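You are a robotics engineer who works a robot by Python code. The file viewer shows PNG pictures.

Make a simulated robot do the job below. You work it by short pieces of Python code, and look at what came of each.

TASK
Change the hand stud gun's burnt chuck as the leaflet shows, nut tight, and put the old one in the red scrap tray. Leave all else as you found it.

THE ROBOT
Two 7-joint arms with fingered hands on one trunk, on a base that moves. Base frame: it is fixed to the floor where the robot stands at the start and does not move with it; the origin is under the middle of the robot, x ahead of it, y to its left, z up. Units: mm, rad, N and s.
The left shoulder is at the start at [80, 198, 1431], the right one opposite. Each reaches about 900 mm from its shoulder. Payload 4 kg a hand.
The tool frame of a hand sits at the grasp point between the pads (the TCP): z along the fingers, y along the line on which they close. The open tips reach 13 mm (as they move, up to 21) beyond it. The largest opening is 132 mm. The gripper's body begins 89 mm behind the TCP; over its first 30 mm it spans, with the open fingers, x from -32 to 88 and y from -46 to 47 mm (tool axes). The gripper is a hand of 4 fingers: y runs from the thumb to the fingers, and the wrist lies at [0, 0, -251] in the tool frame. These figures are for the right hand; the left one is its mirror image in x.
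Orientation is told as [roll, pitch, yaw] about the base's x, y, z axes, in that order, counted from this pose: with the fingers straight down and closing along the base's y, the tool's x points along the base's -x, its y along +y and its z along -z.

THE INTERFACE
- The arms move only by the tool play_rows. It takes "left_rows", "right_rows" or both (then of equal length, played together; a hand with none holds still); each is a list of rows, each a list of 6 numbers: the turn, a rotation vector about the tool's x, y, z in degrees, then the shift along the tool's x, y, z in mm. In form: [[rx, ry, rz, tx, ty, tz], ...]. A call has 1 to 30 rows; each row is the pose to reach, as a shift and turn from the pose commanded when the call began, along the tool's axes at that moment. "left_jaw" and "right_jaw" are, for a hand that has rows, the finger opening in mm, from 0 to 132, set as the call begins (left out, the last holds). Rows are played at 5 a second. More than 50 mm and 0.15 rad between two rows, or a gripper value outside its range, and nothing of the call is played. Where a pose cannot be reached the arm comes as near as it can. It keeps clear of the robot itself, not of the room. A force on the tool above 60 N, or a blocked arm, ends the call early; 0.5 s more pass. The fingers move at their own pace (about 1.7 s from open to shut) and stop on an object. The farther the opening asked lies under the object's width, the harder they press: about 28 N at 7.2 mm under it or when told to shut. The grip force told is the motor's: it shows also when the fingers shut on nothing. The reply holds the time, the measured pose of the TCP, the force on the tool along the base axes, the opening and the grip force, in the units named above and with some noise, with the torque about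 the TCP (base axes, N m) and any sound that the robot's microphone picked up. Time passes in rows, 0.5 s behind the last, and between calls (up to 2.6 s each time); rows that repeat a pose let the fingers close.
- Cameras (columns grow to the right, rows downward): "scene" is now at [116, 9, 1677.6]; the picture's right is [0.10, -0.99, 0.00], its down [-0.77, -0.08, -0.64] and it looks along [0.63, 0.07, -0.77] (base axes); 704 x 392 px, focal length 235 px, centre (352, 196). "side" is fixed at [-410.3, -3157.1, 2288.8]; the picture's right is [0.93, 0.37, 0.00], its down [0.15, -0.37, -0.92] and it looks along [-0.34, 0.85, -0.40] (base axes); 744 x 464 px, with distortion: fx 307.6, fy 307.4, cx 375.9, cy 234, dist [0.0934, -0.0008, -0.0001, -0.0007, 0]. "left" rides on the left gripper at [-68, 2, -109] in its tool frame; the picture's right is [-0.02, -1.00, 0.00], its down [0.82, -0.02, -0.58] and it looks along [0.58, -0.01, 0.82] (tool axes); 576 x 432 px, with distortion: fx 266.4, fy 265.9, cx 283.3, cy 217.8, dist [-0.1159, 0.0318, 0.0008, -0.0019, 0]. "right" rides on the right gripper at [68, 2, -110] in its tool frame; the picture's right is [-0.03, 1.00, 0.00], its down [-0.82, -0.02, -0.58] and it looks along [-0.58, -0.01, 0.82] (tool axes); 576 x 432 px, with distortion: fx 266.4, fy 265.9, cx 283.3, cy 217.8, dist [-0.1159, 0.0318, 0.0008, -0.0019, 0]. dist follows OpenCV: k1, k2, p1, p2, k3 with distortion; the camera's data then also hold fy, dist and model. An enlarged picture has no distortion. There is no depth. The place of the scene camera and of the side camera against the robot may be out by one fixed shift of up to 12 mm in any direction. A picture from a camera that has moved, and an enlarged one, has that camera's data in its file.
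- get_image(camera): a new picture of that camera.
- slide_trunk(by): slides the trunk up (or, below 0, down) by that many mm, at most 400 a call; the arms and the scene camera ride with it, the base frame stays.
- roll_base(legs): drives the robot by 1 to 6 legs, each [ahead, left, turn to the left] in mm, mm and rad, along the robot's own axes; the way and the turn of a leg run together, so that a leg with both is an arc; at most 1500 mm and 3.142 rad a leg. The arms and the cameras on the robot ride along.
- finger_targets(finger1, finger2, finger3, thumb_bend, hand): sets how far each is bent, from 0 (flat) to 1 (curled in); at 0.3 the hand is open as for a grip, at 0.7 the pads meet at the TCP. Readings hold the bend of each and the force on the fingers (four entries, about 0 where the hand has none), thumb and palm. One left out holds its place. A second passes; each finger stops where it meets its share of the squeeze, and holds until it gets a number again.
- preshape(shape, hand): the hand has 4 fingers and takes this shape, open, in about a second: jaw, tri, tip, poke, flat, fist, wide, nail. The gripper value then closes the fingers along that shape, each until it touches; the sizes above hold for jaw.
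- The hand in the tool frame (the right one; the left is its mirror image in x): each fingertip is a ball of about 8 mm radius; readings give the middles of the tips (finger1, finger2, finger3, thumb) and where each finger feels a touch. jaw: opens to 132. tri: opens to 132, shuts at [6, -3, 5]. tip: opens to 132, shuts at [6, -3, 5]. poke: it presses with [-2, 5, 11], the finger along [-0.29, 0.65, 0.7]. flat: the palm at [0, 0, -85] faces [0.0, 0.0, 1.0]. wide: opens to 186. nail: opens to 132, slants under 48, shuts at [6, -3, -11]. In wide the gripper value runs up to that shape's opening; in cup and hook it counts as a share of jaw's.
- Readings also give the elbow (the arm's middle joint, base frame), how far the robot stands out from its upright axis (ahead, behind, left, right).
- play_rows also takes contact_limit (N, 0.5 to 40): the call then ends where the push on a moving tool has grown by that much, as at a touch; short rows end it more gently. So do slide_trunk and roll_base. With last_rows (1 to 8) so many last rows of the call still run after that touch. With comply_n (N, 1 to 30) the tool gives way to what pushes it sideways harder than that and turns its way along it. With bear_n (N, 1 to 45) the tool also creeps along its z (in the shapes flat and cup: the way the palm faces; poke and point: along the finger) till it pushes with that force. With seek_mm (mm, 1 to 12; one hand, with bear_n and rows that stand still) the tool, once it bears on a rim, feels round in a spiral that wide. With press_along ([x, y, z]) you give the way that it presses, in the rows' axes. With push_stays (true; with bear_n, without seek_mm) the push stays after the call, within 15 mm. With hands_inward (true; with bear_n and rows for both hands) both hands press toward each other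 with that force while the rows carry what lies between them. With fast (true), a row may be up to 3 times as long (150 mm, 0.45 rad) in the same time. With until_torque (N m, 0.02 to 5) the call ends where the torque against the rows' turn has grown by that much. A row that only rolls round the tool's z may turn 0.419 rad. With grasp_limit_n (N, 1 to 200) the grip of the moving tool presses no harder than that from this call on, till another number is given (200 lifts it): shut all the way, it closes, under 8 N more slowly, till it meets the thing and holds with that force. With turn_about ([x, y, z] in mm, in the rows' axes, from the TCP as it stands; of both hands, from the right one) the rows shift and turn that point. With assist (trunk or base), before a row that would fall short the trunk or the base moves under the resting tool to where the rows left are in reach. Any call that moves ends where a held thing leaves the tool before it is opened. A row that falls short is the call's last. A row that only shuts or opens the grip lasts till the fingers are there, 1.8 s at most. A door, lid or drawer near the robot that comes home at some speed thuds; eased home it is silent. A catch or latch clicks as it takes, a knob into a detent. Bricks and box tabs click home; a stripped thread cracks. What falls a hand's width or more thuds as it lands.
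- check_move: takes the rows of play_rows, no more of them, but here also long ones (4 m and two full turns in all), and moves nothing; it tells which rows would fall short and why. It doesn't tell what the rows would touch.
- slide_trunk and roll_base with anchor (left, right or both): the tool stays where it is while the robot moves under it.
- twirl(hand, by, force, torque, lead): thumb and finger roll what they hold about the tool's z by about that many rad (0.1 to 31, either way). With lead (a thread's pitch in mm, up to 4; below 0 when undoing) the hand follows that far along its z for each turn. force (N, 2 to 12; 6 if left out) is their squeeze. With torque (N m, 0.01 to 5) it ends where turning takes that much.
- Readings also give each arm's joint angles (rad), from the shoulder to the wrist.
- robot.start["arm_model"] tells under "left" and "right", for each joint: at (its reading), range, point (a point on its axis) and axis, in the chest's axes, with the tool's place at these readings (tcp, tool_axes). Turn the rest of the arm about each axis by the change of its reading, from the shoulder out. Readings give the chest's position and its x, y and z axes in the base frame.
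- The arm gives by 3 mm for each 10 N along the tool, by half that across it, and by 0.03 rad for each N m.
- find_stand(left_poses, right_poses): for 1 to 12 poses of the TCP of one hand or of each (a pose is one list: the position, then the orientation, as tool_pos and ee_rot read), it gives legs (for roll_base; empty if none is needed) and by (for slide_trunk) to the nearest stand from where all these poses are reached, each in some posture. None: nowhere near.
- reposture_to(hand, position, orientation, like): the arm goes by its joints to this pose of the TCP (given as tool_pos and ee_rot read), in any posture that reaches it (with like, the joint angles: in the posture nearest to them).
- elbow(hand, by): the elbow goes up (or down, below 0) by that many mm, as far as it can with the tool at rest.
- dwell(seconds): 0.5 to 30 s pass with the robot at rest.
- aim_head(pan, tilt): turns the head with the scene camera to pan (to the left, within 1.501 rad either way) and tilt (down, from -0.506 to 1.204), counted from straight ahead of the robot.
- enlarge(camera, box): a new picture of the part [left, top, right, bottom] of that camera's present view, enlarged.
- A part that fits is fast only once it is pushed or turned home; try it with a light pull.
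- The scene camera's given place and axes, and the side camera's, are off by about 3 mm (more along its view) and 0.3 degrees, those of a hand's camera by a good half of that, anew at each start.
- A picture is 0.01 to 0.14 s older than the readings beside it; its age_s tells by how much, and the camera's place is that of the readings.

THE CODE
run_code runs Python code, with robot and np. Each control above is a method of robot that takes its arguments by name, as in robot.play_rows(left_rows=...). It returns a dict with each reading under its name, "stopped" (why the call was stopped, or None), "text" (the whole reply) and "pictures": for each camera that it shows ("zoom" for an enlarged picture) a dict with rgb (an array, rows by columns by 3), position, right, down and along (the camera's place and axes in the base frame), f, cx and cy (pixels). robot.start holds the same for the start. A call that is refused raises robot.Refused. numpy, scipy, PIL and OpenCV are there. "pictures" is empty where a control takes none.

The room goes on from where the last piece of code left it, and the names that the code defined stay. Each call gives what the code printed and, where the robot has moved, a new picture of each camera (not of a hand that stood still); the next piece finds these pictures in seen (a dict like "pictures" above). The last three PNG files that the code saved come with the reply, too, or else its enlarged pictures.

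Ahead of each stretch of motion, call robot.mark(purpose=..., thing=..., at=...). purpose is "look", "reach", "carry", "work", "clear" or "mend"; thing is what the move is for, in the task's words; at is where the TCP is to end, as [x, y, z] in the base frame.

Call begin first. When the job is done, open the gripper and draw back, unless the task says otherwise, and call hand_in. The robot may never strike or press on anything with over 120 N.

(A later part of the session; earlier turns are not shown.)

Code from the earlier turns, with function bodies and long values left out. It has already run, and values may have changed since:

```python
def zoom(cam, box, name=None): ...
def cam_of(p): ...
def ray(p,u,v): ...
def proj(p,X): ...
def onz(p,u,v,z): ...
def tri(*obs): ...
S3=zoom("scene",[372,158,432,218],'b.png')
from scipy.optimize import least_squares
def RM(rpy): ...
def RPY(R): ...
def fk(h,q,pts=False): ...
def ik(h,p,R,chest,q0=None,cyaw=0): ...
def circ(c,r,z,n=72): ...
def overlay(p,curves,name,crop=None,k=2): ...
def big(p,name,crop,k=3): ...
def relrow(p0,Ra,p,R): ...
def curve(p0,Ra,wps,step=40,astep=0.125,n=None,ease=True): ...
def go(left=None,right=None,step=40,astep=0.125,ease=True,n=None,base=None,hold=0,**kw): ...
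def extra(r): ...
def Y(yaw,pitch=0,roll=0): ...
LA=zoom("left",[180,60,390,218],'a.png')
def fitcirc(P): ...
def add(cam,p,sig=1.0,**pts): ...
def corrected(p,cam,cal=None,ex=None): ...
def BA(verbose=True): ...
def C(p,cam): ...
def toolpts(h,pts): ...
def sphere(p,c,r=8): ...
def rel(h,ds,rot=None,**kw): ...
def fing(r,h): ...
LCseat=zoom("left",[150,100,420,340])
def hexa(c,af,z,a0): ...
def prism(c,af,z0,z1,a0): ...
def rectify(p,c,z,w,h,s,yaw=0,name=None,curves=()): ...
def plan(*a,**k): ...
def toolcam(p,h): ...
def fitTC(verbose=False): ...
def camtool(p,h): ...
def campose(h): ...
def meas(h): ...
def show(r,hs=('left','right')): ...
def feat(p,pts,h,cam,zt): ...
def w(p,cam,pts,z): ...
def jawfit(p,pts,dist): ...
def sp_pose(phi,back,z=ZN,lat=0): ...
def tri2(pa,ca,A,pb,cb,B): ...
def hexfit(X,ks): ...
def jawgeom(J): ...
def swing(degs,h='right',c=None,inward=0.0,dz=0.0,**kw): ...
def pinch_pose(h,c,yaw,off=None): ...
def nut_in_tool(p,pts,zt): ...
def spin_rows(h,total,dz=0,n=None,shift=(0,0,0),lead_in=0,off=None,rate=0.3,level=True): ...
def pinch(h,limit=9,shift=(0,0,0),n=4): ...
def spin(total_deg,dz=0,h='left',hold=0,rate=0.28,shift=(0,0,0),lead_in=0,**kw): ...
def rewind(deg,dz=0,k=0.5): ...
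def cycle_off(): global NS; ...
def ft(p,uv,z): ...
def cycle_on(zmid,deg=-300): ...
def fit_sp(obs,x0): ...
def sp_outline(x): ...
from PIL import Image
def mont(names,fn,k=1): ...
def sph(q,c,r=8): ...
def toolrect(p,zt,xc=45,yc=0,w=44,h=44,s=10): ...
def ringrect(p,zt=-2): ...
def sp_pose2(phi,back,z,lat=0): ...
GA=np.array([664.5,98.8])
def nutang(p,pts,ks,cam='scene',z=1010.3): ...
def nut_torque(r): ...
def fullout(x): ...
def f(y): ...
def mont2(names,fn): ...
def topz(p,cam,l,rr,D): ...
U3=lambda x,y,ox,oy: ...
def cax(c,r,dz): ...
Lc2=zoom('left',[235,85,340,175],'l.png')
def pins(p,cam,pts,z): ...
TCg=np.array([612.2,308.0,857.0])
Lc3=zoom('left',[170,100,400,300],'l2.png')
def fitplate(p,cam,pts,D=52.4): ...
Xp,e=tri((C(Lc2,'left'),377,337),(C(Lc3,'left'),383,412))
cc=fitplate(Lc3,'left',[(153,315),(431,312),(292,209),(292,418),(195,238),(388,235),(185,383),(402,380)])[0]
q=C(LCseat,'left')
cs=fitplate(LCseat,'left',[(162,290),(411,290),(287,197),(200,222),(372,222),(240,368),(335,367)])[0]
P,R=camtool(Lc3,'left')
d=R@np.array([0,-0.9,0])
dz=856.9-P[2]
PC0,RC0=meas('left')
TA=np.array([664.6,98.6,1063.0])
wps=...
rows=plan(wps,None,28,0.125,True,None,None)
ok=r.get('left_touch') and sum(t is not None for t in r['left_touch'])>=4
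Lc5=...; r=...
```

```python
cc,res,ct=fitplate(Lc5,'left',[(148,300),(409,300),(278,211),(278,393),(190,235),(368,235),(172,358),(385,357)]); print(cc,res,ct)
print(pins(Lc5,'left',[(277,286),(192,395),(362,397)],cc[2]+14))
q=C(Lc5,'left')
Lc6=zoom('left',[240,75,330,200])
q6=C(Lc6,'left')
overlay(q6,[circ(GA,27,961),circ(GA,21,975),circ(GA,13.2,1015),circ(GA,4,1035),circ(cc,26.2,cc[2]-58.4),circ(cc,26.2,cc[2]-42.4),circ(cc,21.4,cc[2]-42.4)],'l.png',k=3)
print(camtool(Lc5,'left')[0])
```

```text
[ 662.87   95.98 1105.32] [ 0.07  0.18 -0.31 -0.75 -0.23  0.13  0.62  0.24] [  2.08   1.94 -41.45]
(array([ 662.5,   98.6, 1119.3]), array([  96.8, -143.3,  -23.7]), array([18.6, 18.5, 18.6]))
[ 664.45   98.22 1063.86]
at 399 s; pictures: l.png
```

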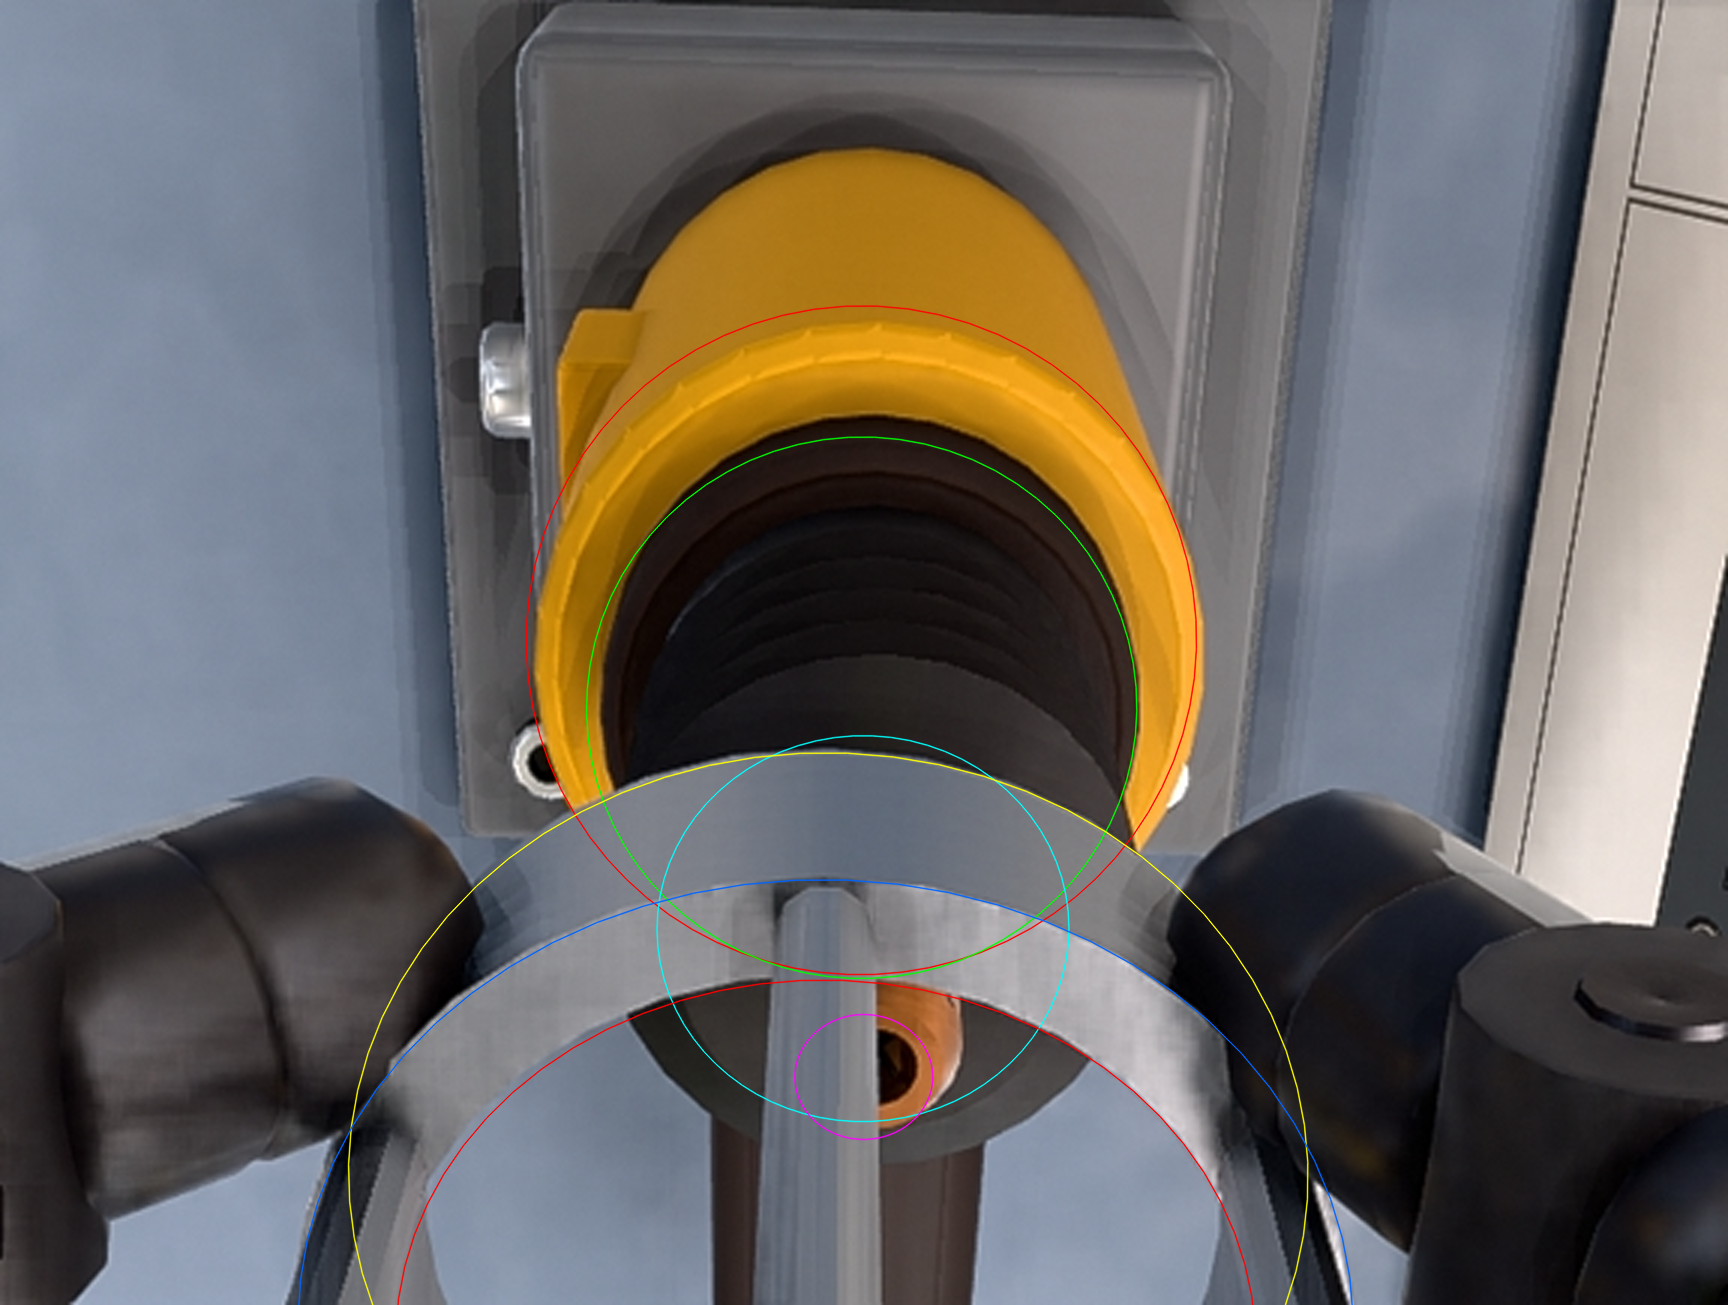

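```python
d=np.array([2.3,1.2,0])
robot.mark(purpose='carry',thing='foot cage',at=[666.3,99.4,979.0])
ds=[d*0.7+[0,0,-4]]+[d+[0,0,-k] for k in (11,20,30,40,50,58,63,65)]
r=rel('left',ds,contact_limit=4); fing(r,'left')
Lc7=zoom('left',[170,100,400,330],'l2.png')
Lc8=zoom('left',[230,100,340,200])
cc,res,ct=fitplate(Lc7,'left',[(148,300),(409,300),(278,211),(278,393),(190,235),(368,235),(172,358),(385,357)]); print(cc,ct)
q8=C(Lc8,'left'); q8['rgb']=np.clip(q8['rgb'].astype(float)*1.4,0,255).astype(np.uint8)
overlay(q8,[circ(GA,27,961),circ(GA,21,975),circ(cc,26.2,cc[2]-58.4),circ(cc,21.4,cc[2]-42.4)],'l.png',k=3)
```

```text
stopped: None t 402.6
left pos [666.2, 99.2, 997.6] rot [0.002, 0.0, 1.671] F [-0.6, -0.5, -0.9] M [0.02, 0.01, -0.01] open 33.0 grip 20.0
   avg-pose [667.41  99.31 998.11] [0.0028, 0.0008, 1.6721] meanF None
  >> left joints allow a turn about the tool's z of: [1.396, -5.061]
 tips [[-17.9, 25.0, 5.1], [18.8, 25.0, 5.5], [18.4, -22.9, 4.4], [-19.0, -22.6, 4.2]] ff [19.5, 20.5, 19.2, 0.0, 19.5, 0.0] {'left_touch': [[-16.7, 20.5, 4.5], [17.3, 21.0, 5.0], [16.2, -18.5, 4.8], [-15.8, -19.6, 4.9]]}
[ 667.04   97.25 1040.11] [  2.06   1.94 -41.47]
at 403 s; pictures: scene, left, side, l2.png, l.png
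```

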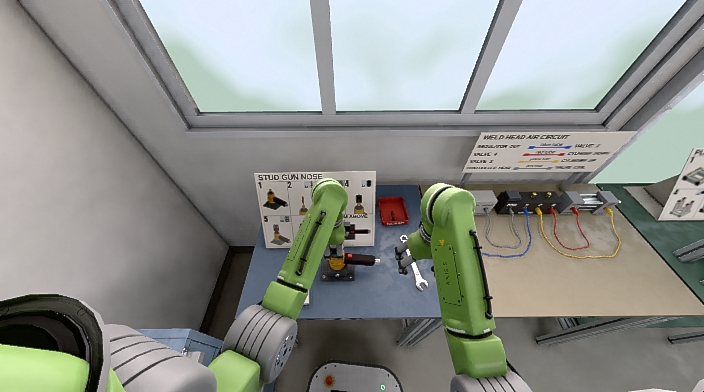

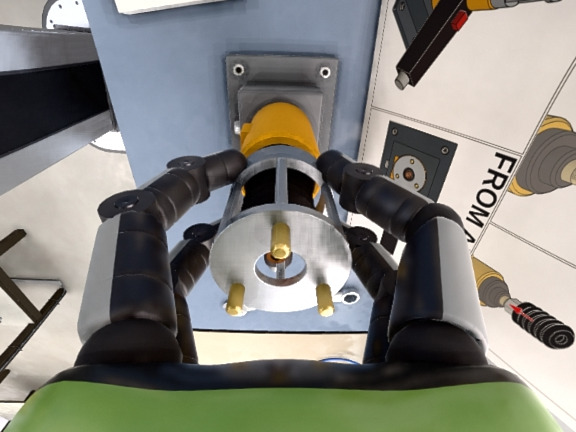

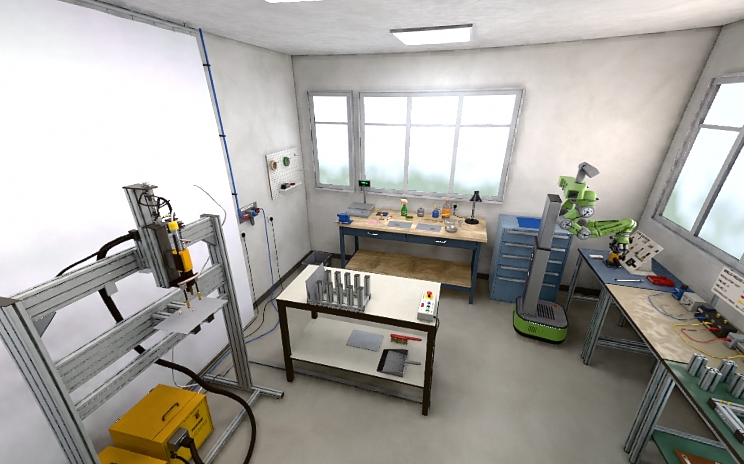

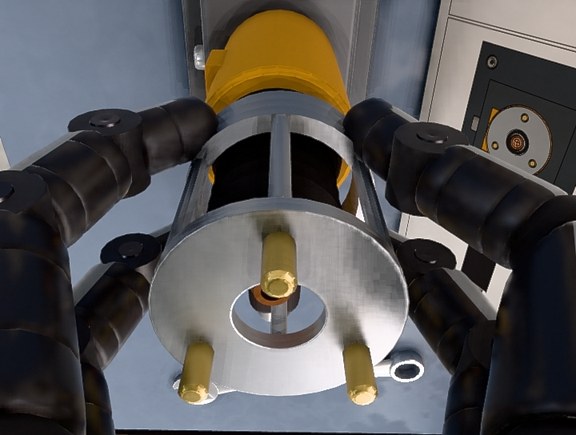

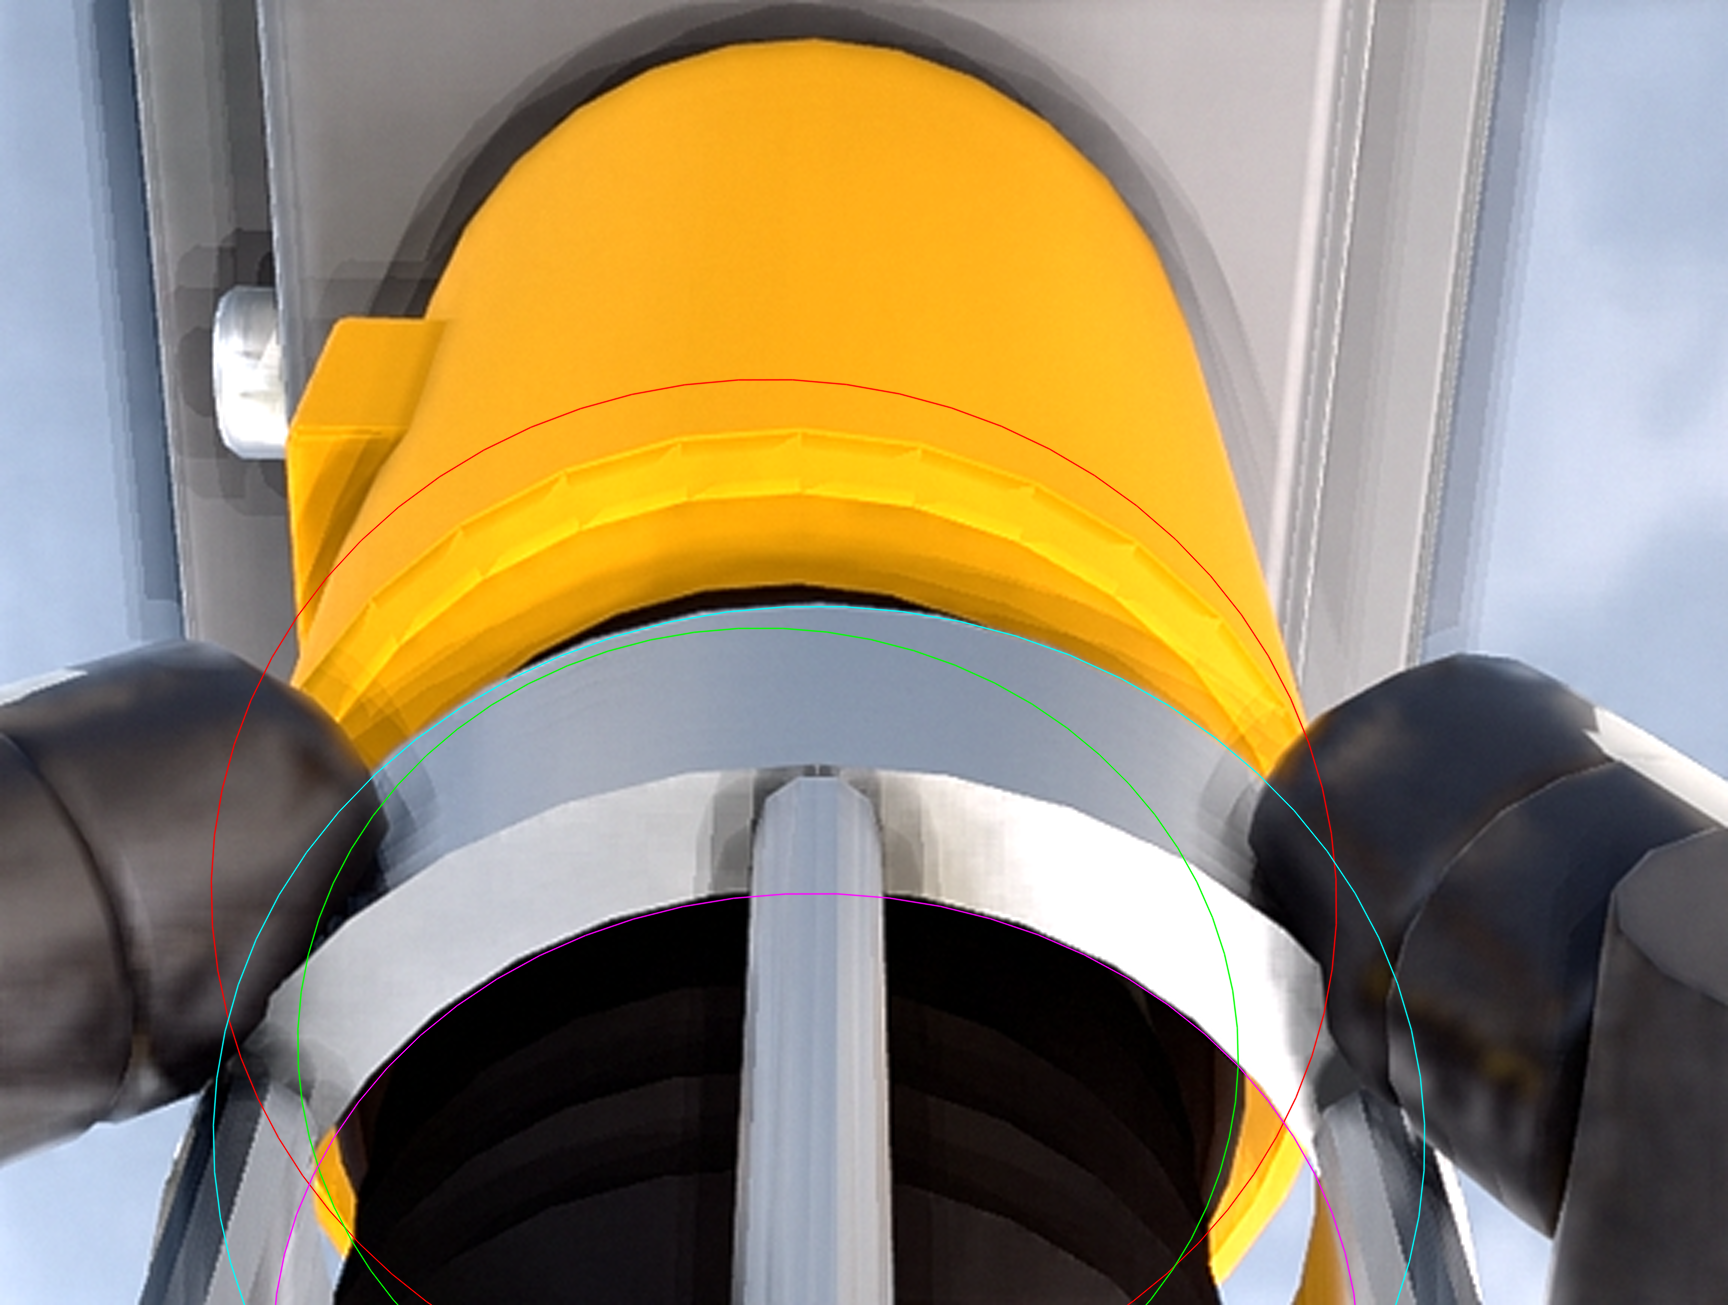

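```python
d=np.array([-1.3,-0.3,0])
robot.mark(purpose='work',thing='foot cage',at=[666.1,99.0,977.5])
ds=[d+[0,0,-k] for k in (1.5,4,7,10,13,16,18.5,20.5,22,23.5,25)]
r=rel('left',ds,contact_limit=20); fing(r,'left')
Lc9=zoom('left',[170,100,400,330],'l2.png')
print(fitplate(Lc9,'left',[(148,300),(409,300),(278,211),(278,393),(190,235),(368,235),(172,358),(385,357)]))
```

```text
stopped: None t 405.3
left pos [664.8, 99.0, 979.3] rot [-0.003, 0.002, 1.666] F [-4.0, -0.4, 11.0] M [-0.06, 0.1, 0.0] open 33.1 grip 20.4
   avg-pose [665.8   99.65 978.8 ] [-0.0034, 0.0015, 1.6656] meanF None
  >> left joints allow a turn about the tool's z of: [1.222, -5.061]
  >> heard: snap
 tips [[-17.9, 25.0, 5.1], [18.7, 24.5, 4.2], [18.4, -22.9, 4.4], [-18.0, -23.0, 5.3]] ff [21.0, 26.4, 21.9, 0.0, 21.8, 0.1] {'left_touch': [[-16.0, 21.4, 5.5], [16.0, 21.8, 5.9], [15.7, -20.4, 4.4], [-15.8, -18.9, 4.8]]}
(array([ 664.96,   98.07, 1019.76]), array([ 0.09,  0.15, -0.3 , -0.74, -0.14,  0.04,  0.52,  0.33]), array([  2.08,   1.87, -41.45]))
at 405 s; pictures: scene, left, side, l2.png
```

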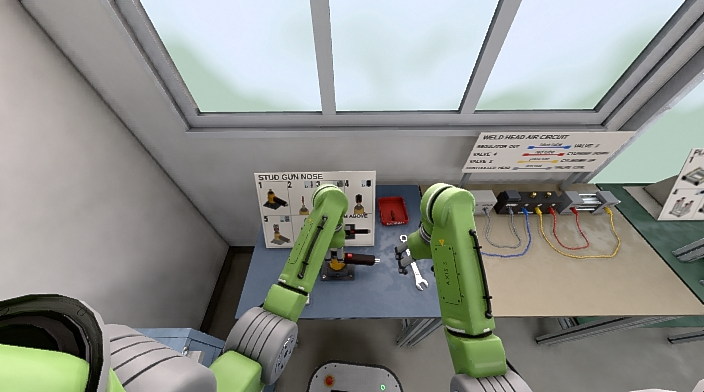

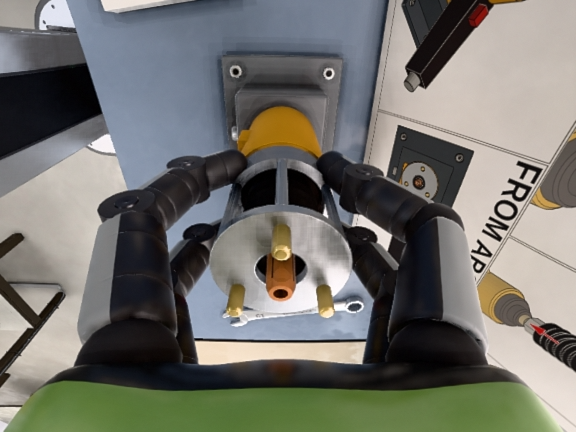

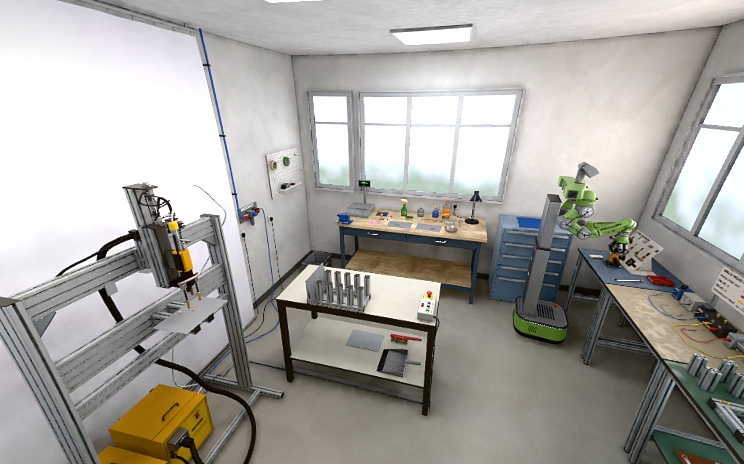

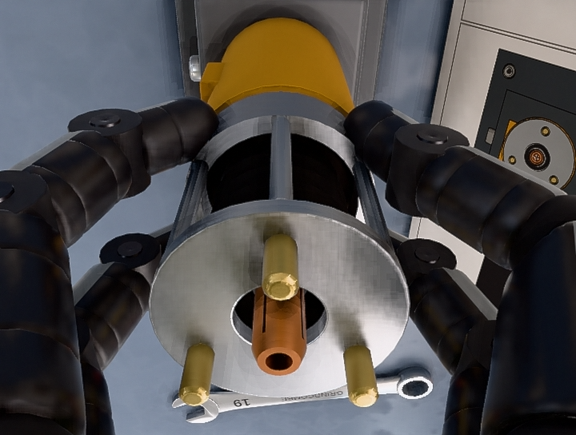

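```python
robot.mark(purpose='work',thing='foot cage',at=[665.5,99.5,981.0])
d=np.array([-0.6,0,0])
r=rel('left',[d+[0,0,k] for k in (2,4,6,7.2,7.2,7.2)]); fing(r,'left')
Lc10=zoom('left',[170,100,400,330])
Image.fromarray(np.hstack([Lc9['rgb'],Lc10['rgb']])).resize((1728,652),Image.BICUBIC).save('a.png')
```

```text
stopped: None t 407.0
left pos [664.7, 98.9, 979.7] rot [-0.002, 0.0, 1.665] F [-0.2, -0.1, -0.6] M [0.0, -0.06, 0.01] open 33.0 grip 20.1
   avg-pose [665.94  99.09 979.79] [-0.0019, -0.0005, 1.6653] meanF [0.23, 0.64, -0.84]
  >> left joints allow a turn about the tool's z of: [1.396, -5.061]
 tips [[-17.9, 25.0, 5.1], [18.2, 24.4, 4.8], [18.4, -22.9, 4.4], [-18.0, -23.0, 5.3]] ff [19.4, 21.6, 20.5, 0.0, 22.2, 0.0] {'left_touch': [[-16.6, 21.5, 5.0], [16.2, 21.3, 5.1], [15.9, -19.3, 5.8], [-15.8, -19.0, 4.9]]}
at 407 s; pictures: scene, side, a.png
```

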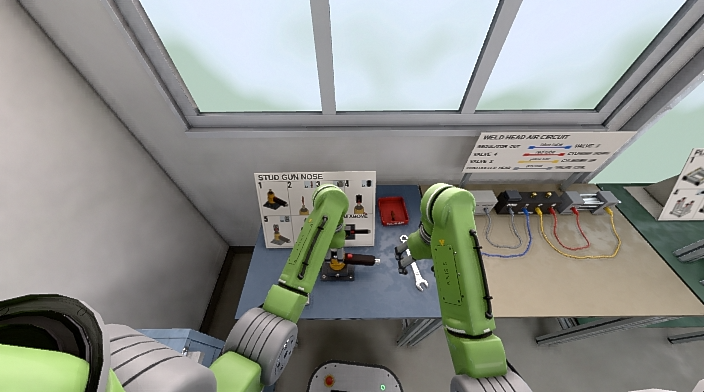

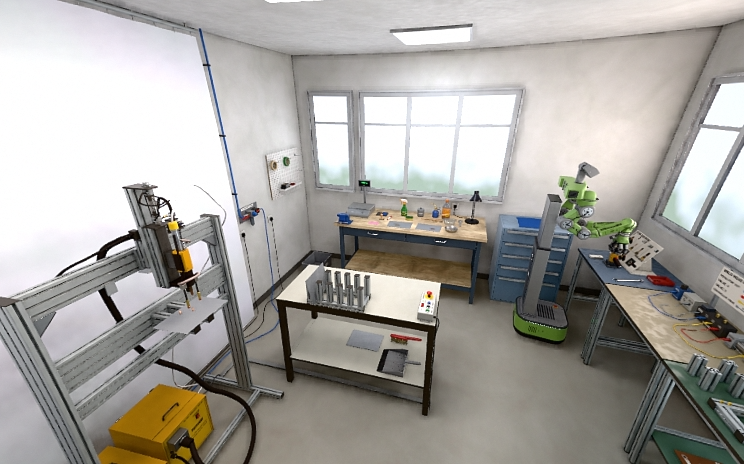

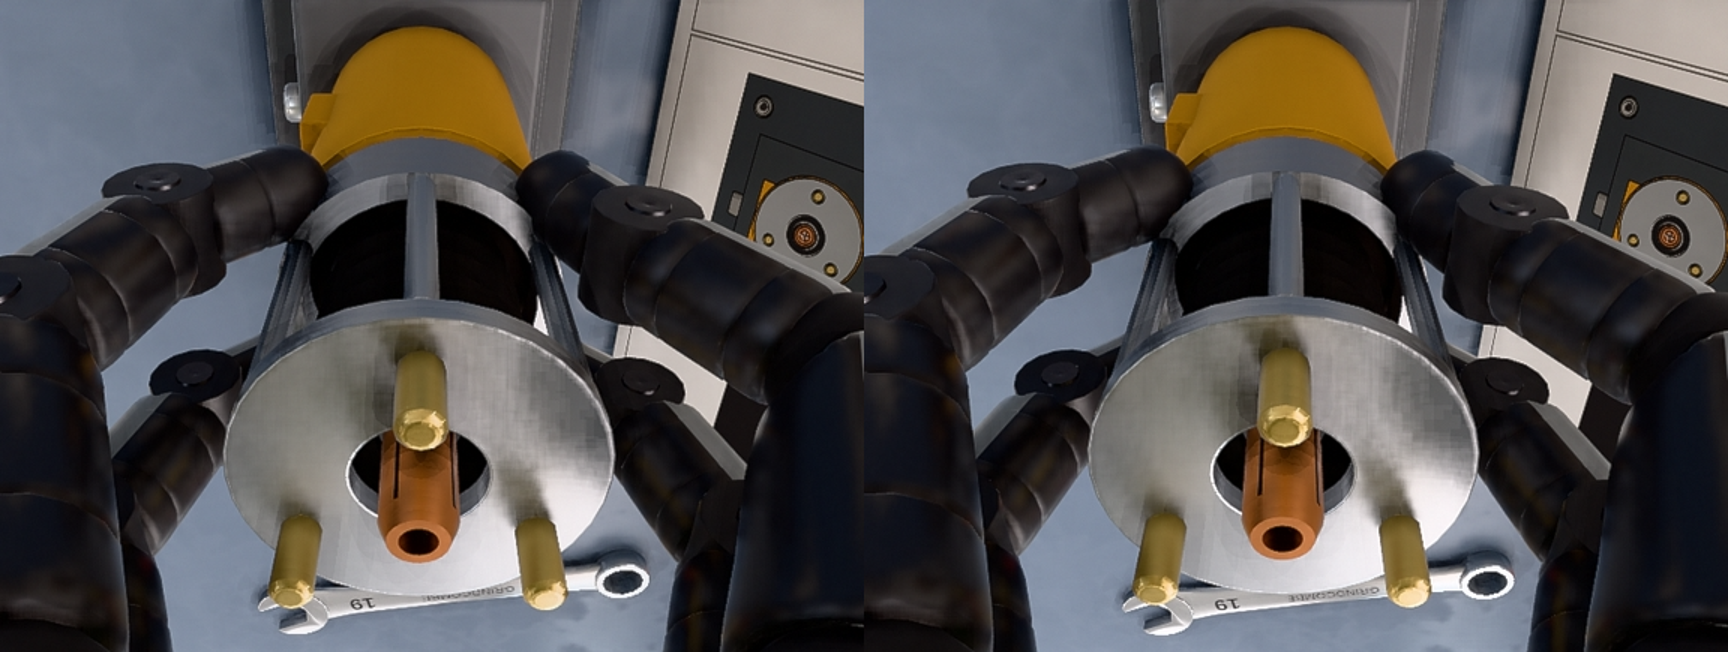

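```python
robot.mark(purpose='work',thing='foot cage',at=[665.9,99.1,981.0])
r=rel('left',[[0,0,k] for k in (0.9,1.7,1.7,1.7)]); fing(r,'left')
Lc11=zoom('left',[170,100,400,330])
Image.fromarray(np.hstack([Lc10['rgb'],Lc11['rgb']])).resize((1728,652),Image.BICUBIC).save('a.png')
```

```text
stopped: None t 408.3
left pos [664.4, 98.9, 979.8] rot [-0.002, 0.0, 1.665] F [1.4, 0.4, -3.3] M [0.03, -0.1, 0.04] open 33.1 grip 20.2
   avg-pose [665.64  99.1  979.89] [-0.0024, -0.0005, 1.6652] meanF [2.36, 0.37, -3.51]
  >> left joints allow a turn about the tool's z of: [1.396, -5.061]
 tips [[-17.7, 23.8, 3.9], [18.2, 25.5, 4.5], [18.4, -24.6, 4.8], [-18.0, -23.0, 5.3]] ff [19.0, 21.0, 21.1, 0.0, 22.7, 0.0] {'left_touch': [[-15.8, 20.2, 3.6], [15.5, 21.1, 3.7], [16.4, -19.8, 5.0], [-16.3, -19.1, 5.3]]}
at 408 s; pictures: scene, side, a.png
```

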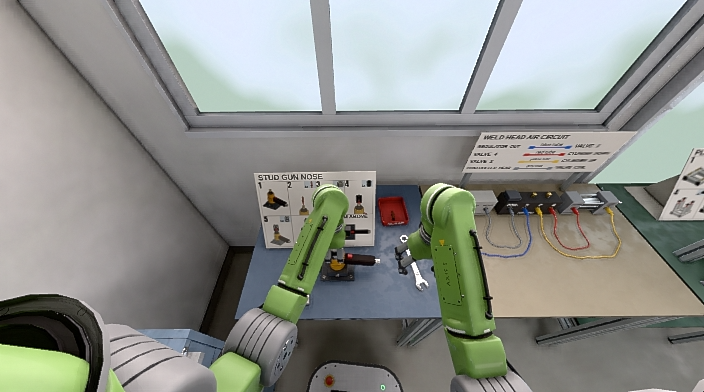

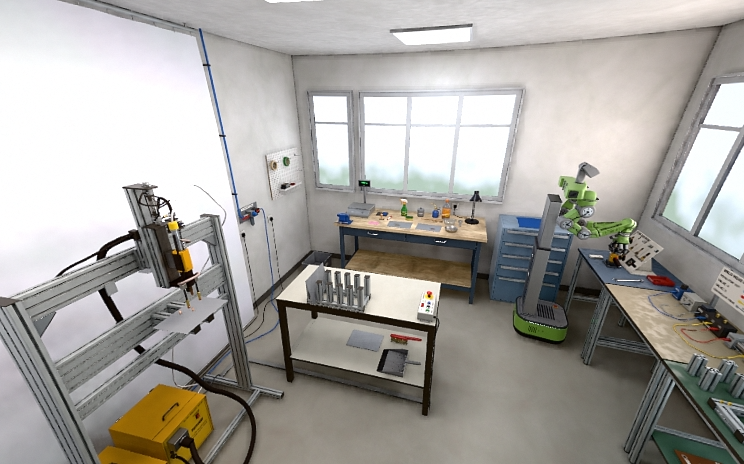

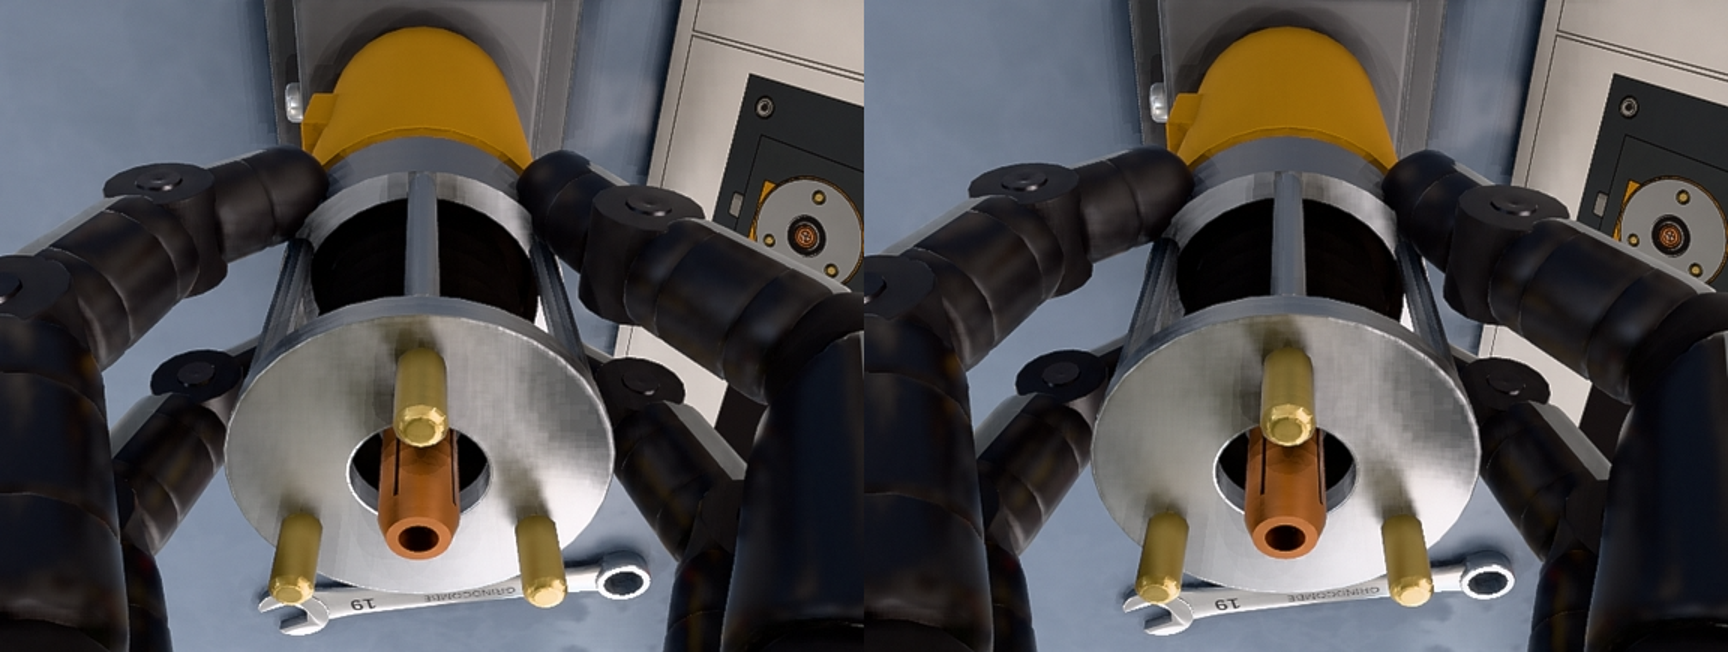

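```python
P,R=meas('left'); TL=np.array([590.,300.,1085.])
robot.mark(purpose='clear',thing='foot cage',at=[float(v) for v in TL])
r=robot.play_rows(left_rows=[[0,0,0,0,0,2]]*4,left_jaw=88); show(r,['left']); extra(r)
P,R=meas('left')
r=go(left=[(P+[0,0,45],R),(P+[-2,6,88],None),(np.array([635,190,1085.]),None),(TL,Y(1.75))],step=32)
Sf=zoom('scene',[255,190,445,310],'s.png')
Sf2=zoom('scene',[310,228,390,290],'s2.png')
Lfin=robot.get_image(camera='left')['pictures']['left']
Lf2=zoom('left',[200,180,400,350],'l.png')
```

```text
stopped: None t 409.6
left pos [664.4, 97.4, 978.6] rot [0.0, 0.0, 1.664] F [-0.1, -0.2, -0.5] M [0.04, 0.03, 0.02] open 82.0 grip 0.0
   avg-pose [665.4   97.67 978.95] [0.0001, 0.0005, 1.6642] meanF [0.91, 0.36, -0.05]
  >> left joints allow a turn about the tool's z of: [1.396, -5.061]
stopped: stopped in row 10 (left hand): the arm was blocked (arm near the robot's body); the commanded pose is now the measured one t 412.1
left pos [620.8, 225.4, 1084.2] rot [-0.001, 0.002, 1.725] F [0.4, 0.9, 0.4] M [-0.01, 0.01, -0.04] open 84.2 grip 0.0
   avg-pose [ 621.52  225.71 1083.96] [-0.0007, 0.0017, 1.7257] meanF None
  >> left joints allow a turn about the tool's z of: [1.222, -4.887]
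  >> stops so far: 1
  >> stopped in row 10 (left hand): the arm was blocked (arm near the robot's body); the commanded pose is now the measured one
at 412 s; pictures: scene, left, side, s.png, s2.png, l.png
```

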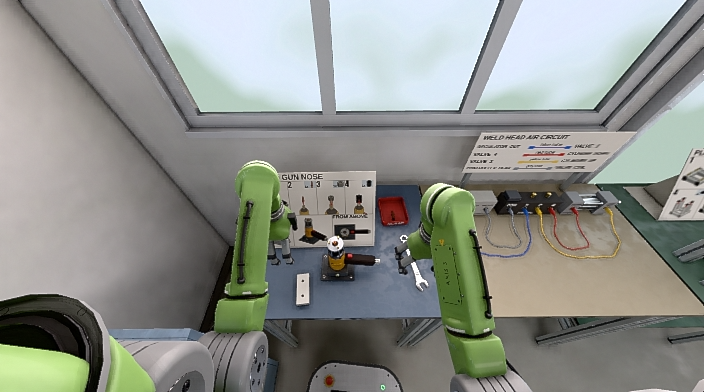

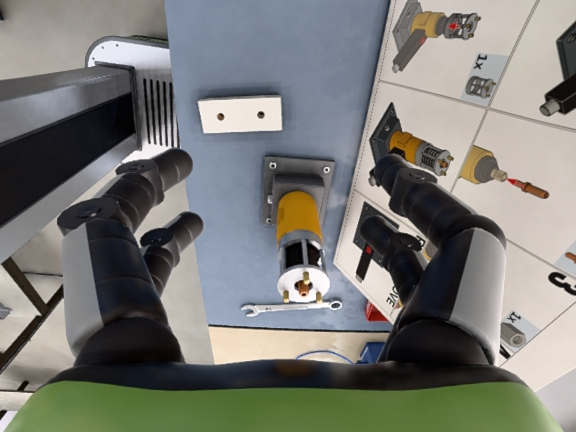

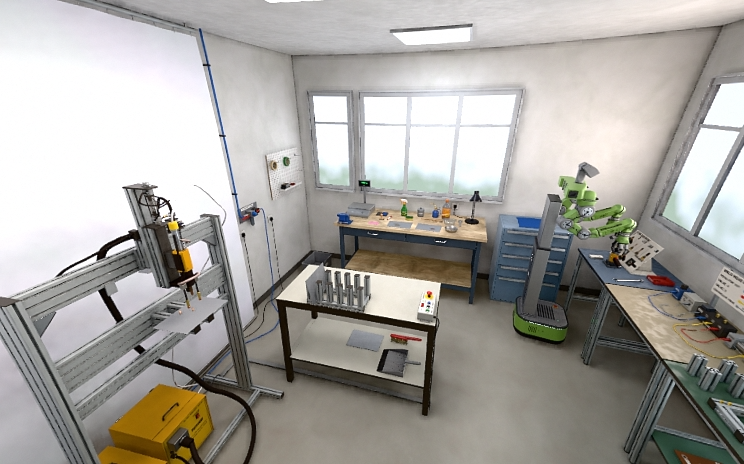

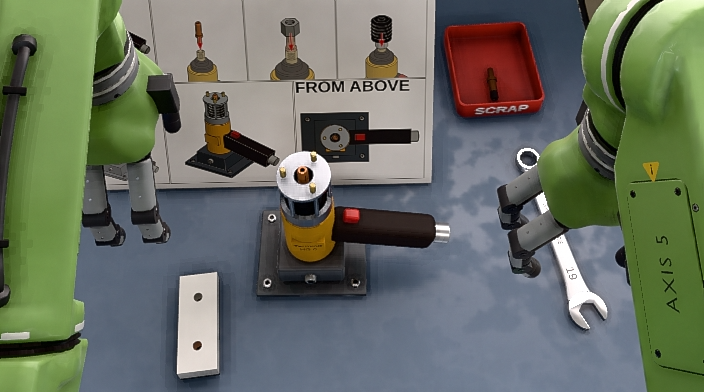

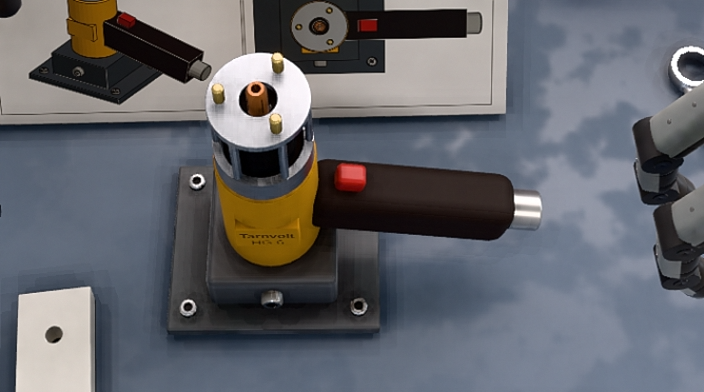

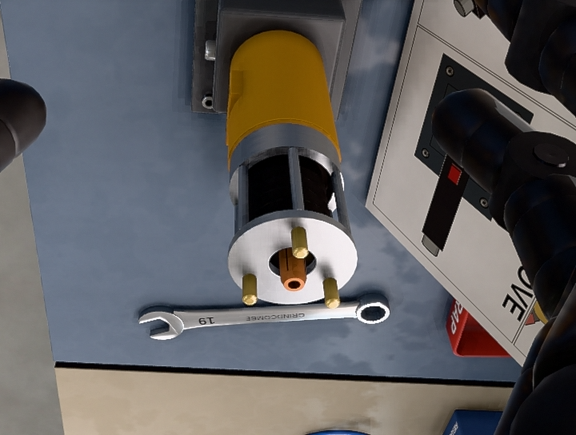

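```python
print(r['text'])
Dz=zoom('side',[530,150,690,300],'d.png')
now=robot.get_image(camera='scene')['pictures']['scene']
for n in ['S4','S5','S6','S3']:
    p=globals()[n]; print(n,p['rgb'].shape,np.round(p['position']),round(p['f']))
old=robot.start['pictures']['scene']
a=rectify(C(S3,'scene') ,(720,0),845,900,520,1.0,yaw=0.104)
b=rectify(C(Sf,'scene'),(720,0),845,900,520,1.0,yaw=0.104)
c=rectify(C(old,'scene'),(720,0),845,900,520,1.0,yaw=0.104)
d=rectify(C(now,'scene'),(720,0),845,900,520,1.0,yaw=0.104)
Image.fromarray(np.vstack([np.hstack([a,b]),np.hstack([c,d])])).save('a.png')
```

```text
clock: 412.1
left_tool_pos: [620.8, 225.4, 1084.2]
left_ee_rot: [-0.001, 0.002, 1.725]
left_ft_force: [0.4, 0.9, 0.4]
left_moment: [-0.01, 0.01, -0.04]
left_opening: 84.2
left_grip_force: 0.0
left_shape: jaw
left_bend: [0.43, 0.43, 0.44, 0.45]
left_finger forces: [0.1, 0.0, 0.0, 0.0, 0.1, 0.0]
left_fingertips: [[-18.4, 52.4, 5.1], [18.0, 51.1, 4.8], [17.7, -52.1, 4.9], [-18.1, -52.2, 5.3]]
left_joint angles: [0.087, -0.716, 1.679, 1.056, 1.159, -2.71, -1.915]
left_elbow: [325.8, 202.3, 1236.3]
right_tool_pos: [600.7, -138.9, 1075.3]
right_ee_rot: [0.003, -0.004, 0.196]
right_ft_force: [0.4, 0.5, 0.0]
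right_moment: [0.02, -0.01, 0.0]
right_opening: 62.4
right_grip_force: 0.1
right_shape: jaw
right_bend: [0.51, 0.51, 0.51, 0.51]
right_finger forces: [0.0, 0.0, 0.0, 0.0, 0.0, 0.1]
right_fingertips: [[17.8, 38.4, 4.8], [-18.6, 39.8, 5.0], [-18.1, -38.7, 4.7], [17.7, -38.7, 4.9]]
right_joint angles: [-0.182, -0.764, 1.611, 1.183, 1.963, 2.737, 0.375]
right_elbow: [314.2, -193.4, 1224.1]
left joints allow a turn about the tool's z of: [1.222, -4.887]
trunk travel left (down, up): [-839.0, 1.0]
robot x, y, heading: [201.3, 2.6, 0.001]
stands out: [497.0, 275.0, 322.0, 281.0]
chest position: [202.9, -0.9, 1429.9]
chest axes: [[1.0, -0.0008, -0.0016], [0.0008, 1.0, 0.0002], [0.0016, -0.0002, 1.0]]
head pan, tilt: [0.103, 0.881]
stops so far: 1
stopped in row 10 (left hand): the arm was blocked (arm near the robot's body); the commanded pose is now the measured one
S4 (392, 704, 3) [ 320.    9. 1674.] 1588
S5 (392, 704, 3) [ 320.    9. 1674.] 2558
S6 (392, 704, 3) [ 320.    9. 1674.] 1842
S3 (392, 704, 3) [ 116.    9. 1678.] 1535
at 412 s; pictures: d.png, a.png
```

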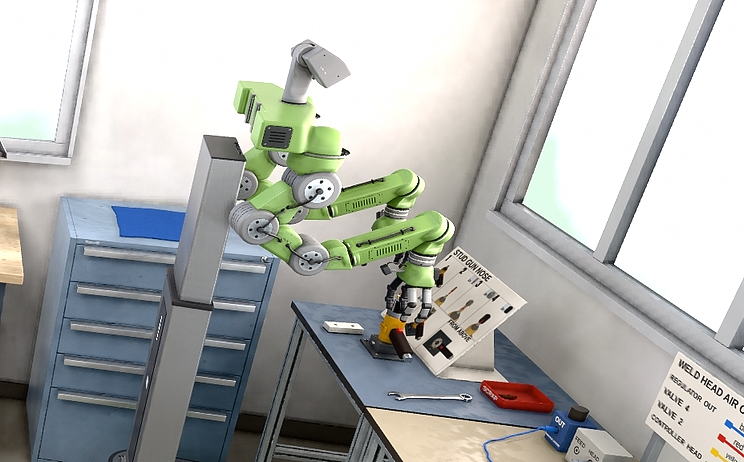

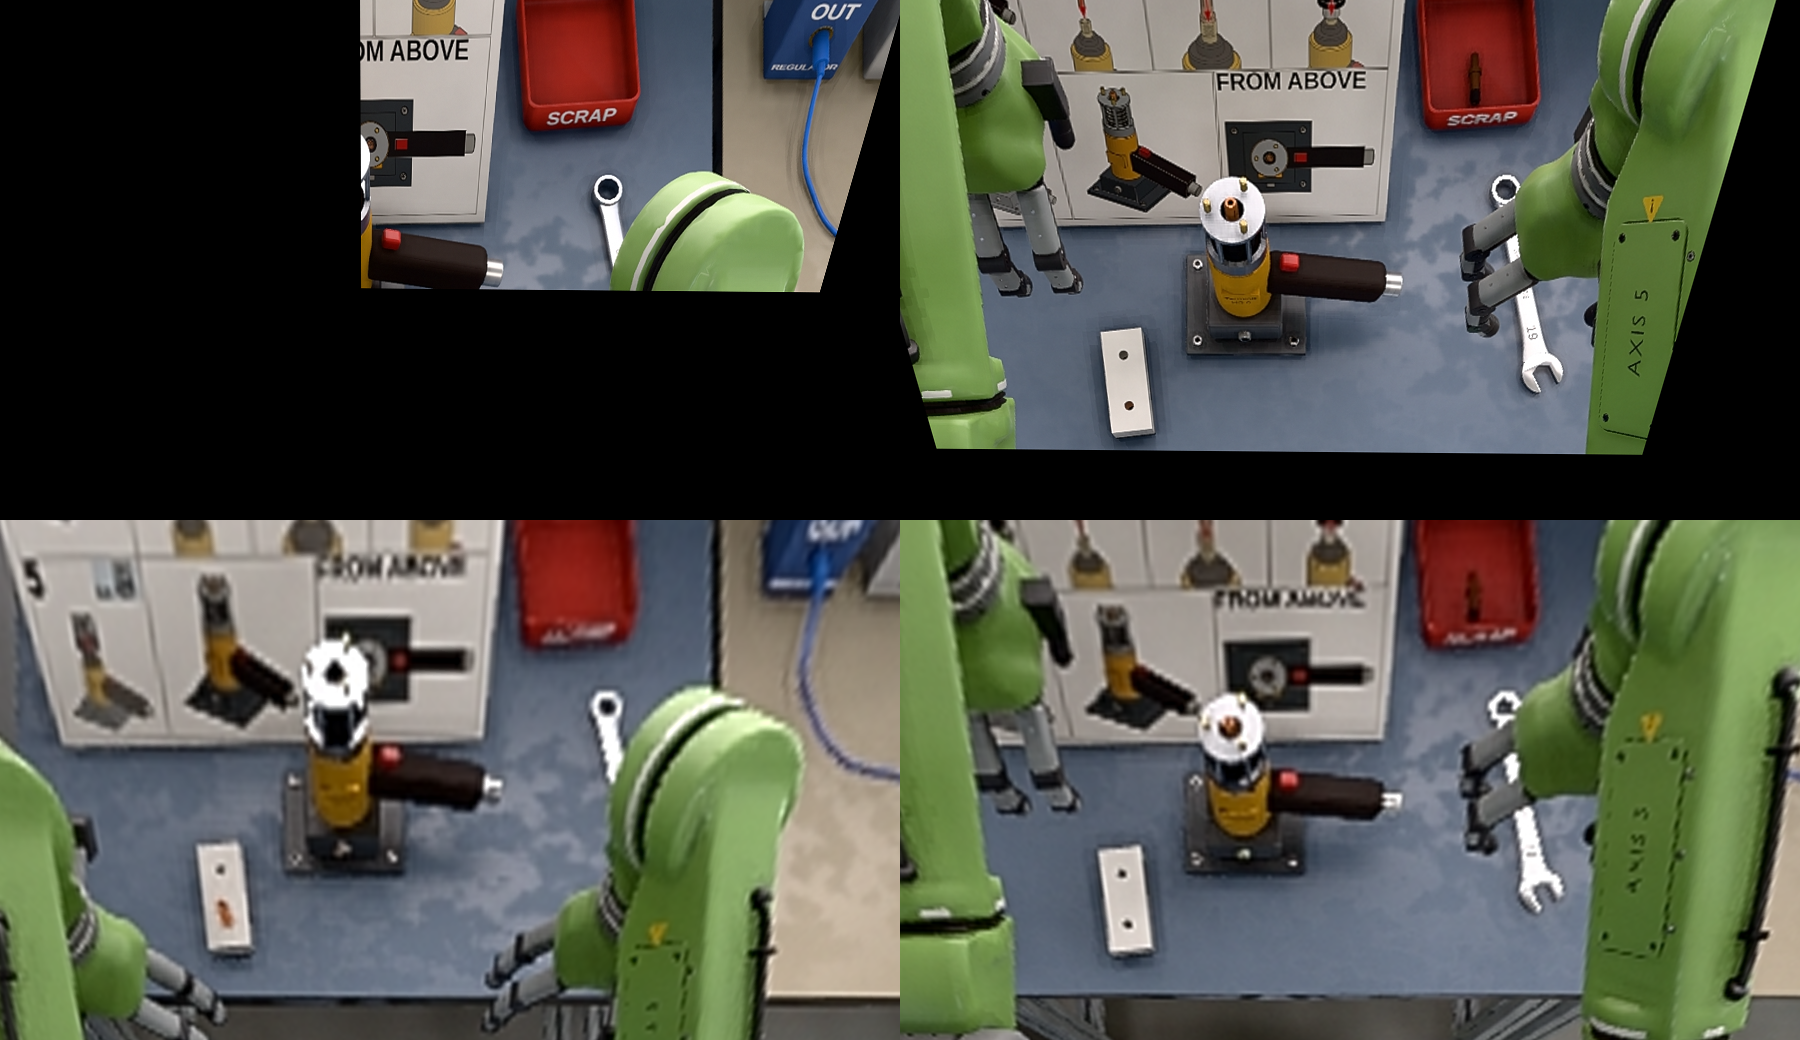

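```python
TL=np.array([660.,320.,1085.])
rows=plan([(TL,Y(1.85))],None,25,0.125,True,None,None)
cm=robot.check_move(**rows)['text']; print(cm[:300])
if cm.startswith('every row'):
    robot.mark(purpose='clear',thing='foot cage',at=[float(v) for v in TL])
    r=robot.play_rows(**rows); show(r,['left']); extra(r); print(r['left_elbow'],r['left_joint angles'])
Sf=zoom('scene',[290,190,440,300],'s.png')
```

```text
every row is in reach
left fingertips at the last pose, as now bent (base frame): [[603.0, 324.0, 1083.0], [613.0, 289.0, 1083.0], [713.0, 318.0, 1083.0], [703.0, 352.0, 1083.0]]
stopped: None t 414.6
left pos [658.8, 321.2, 1087.5] rot [0.002, 0.002, 1.852] F [-0.2, 0.2, -0.5] M [-0.02, -0.03, 0.01] open 84.2 grip 0.1
   avg-pose [ 660.16  321.41 1087.63] [0.0013, 0.0019, 1.851] meanF None
  >> left joints allow a turn about the tool's z of: [1.047, -5.061]
  >> stops so far: 1
[380.8, 233.1, 1237.6] [0.319, -0.38, 1.55, 0.86, 1.194, -2.749, -1.986]
at 415 s; pictures: scene, left, side, s.png
```

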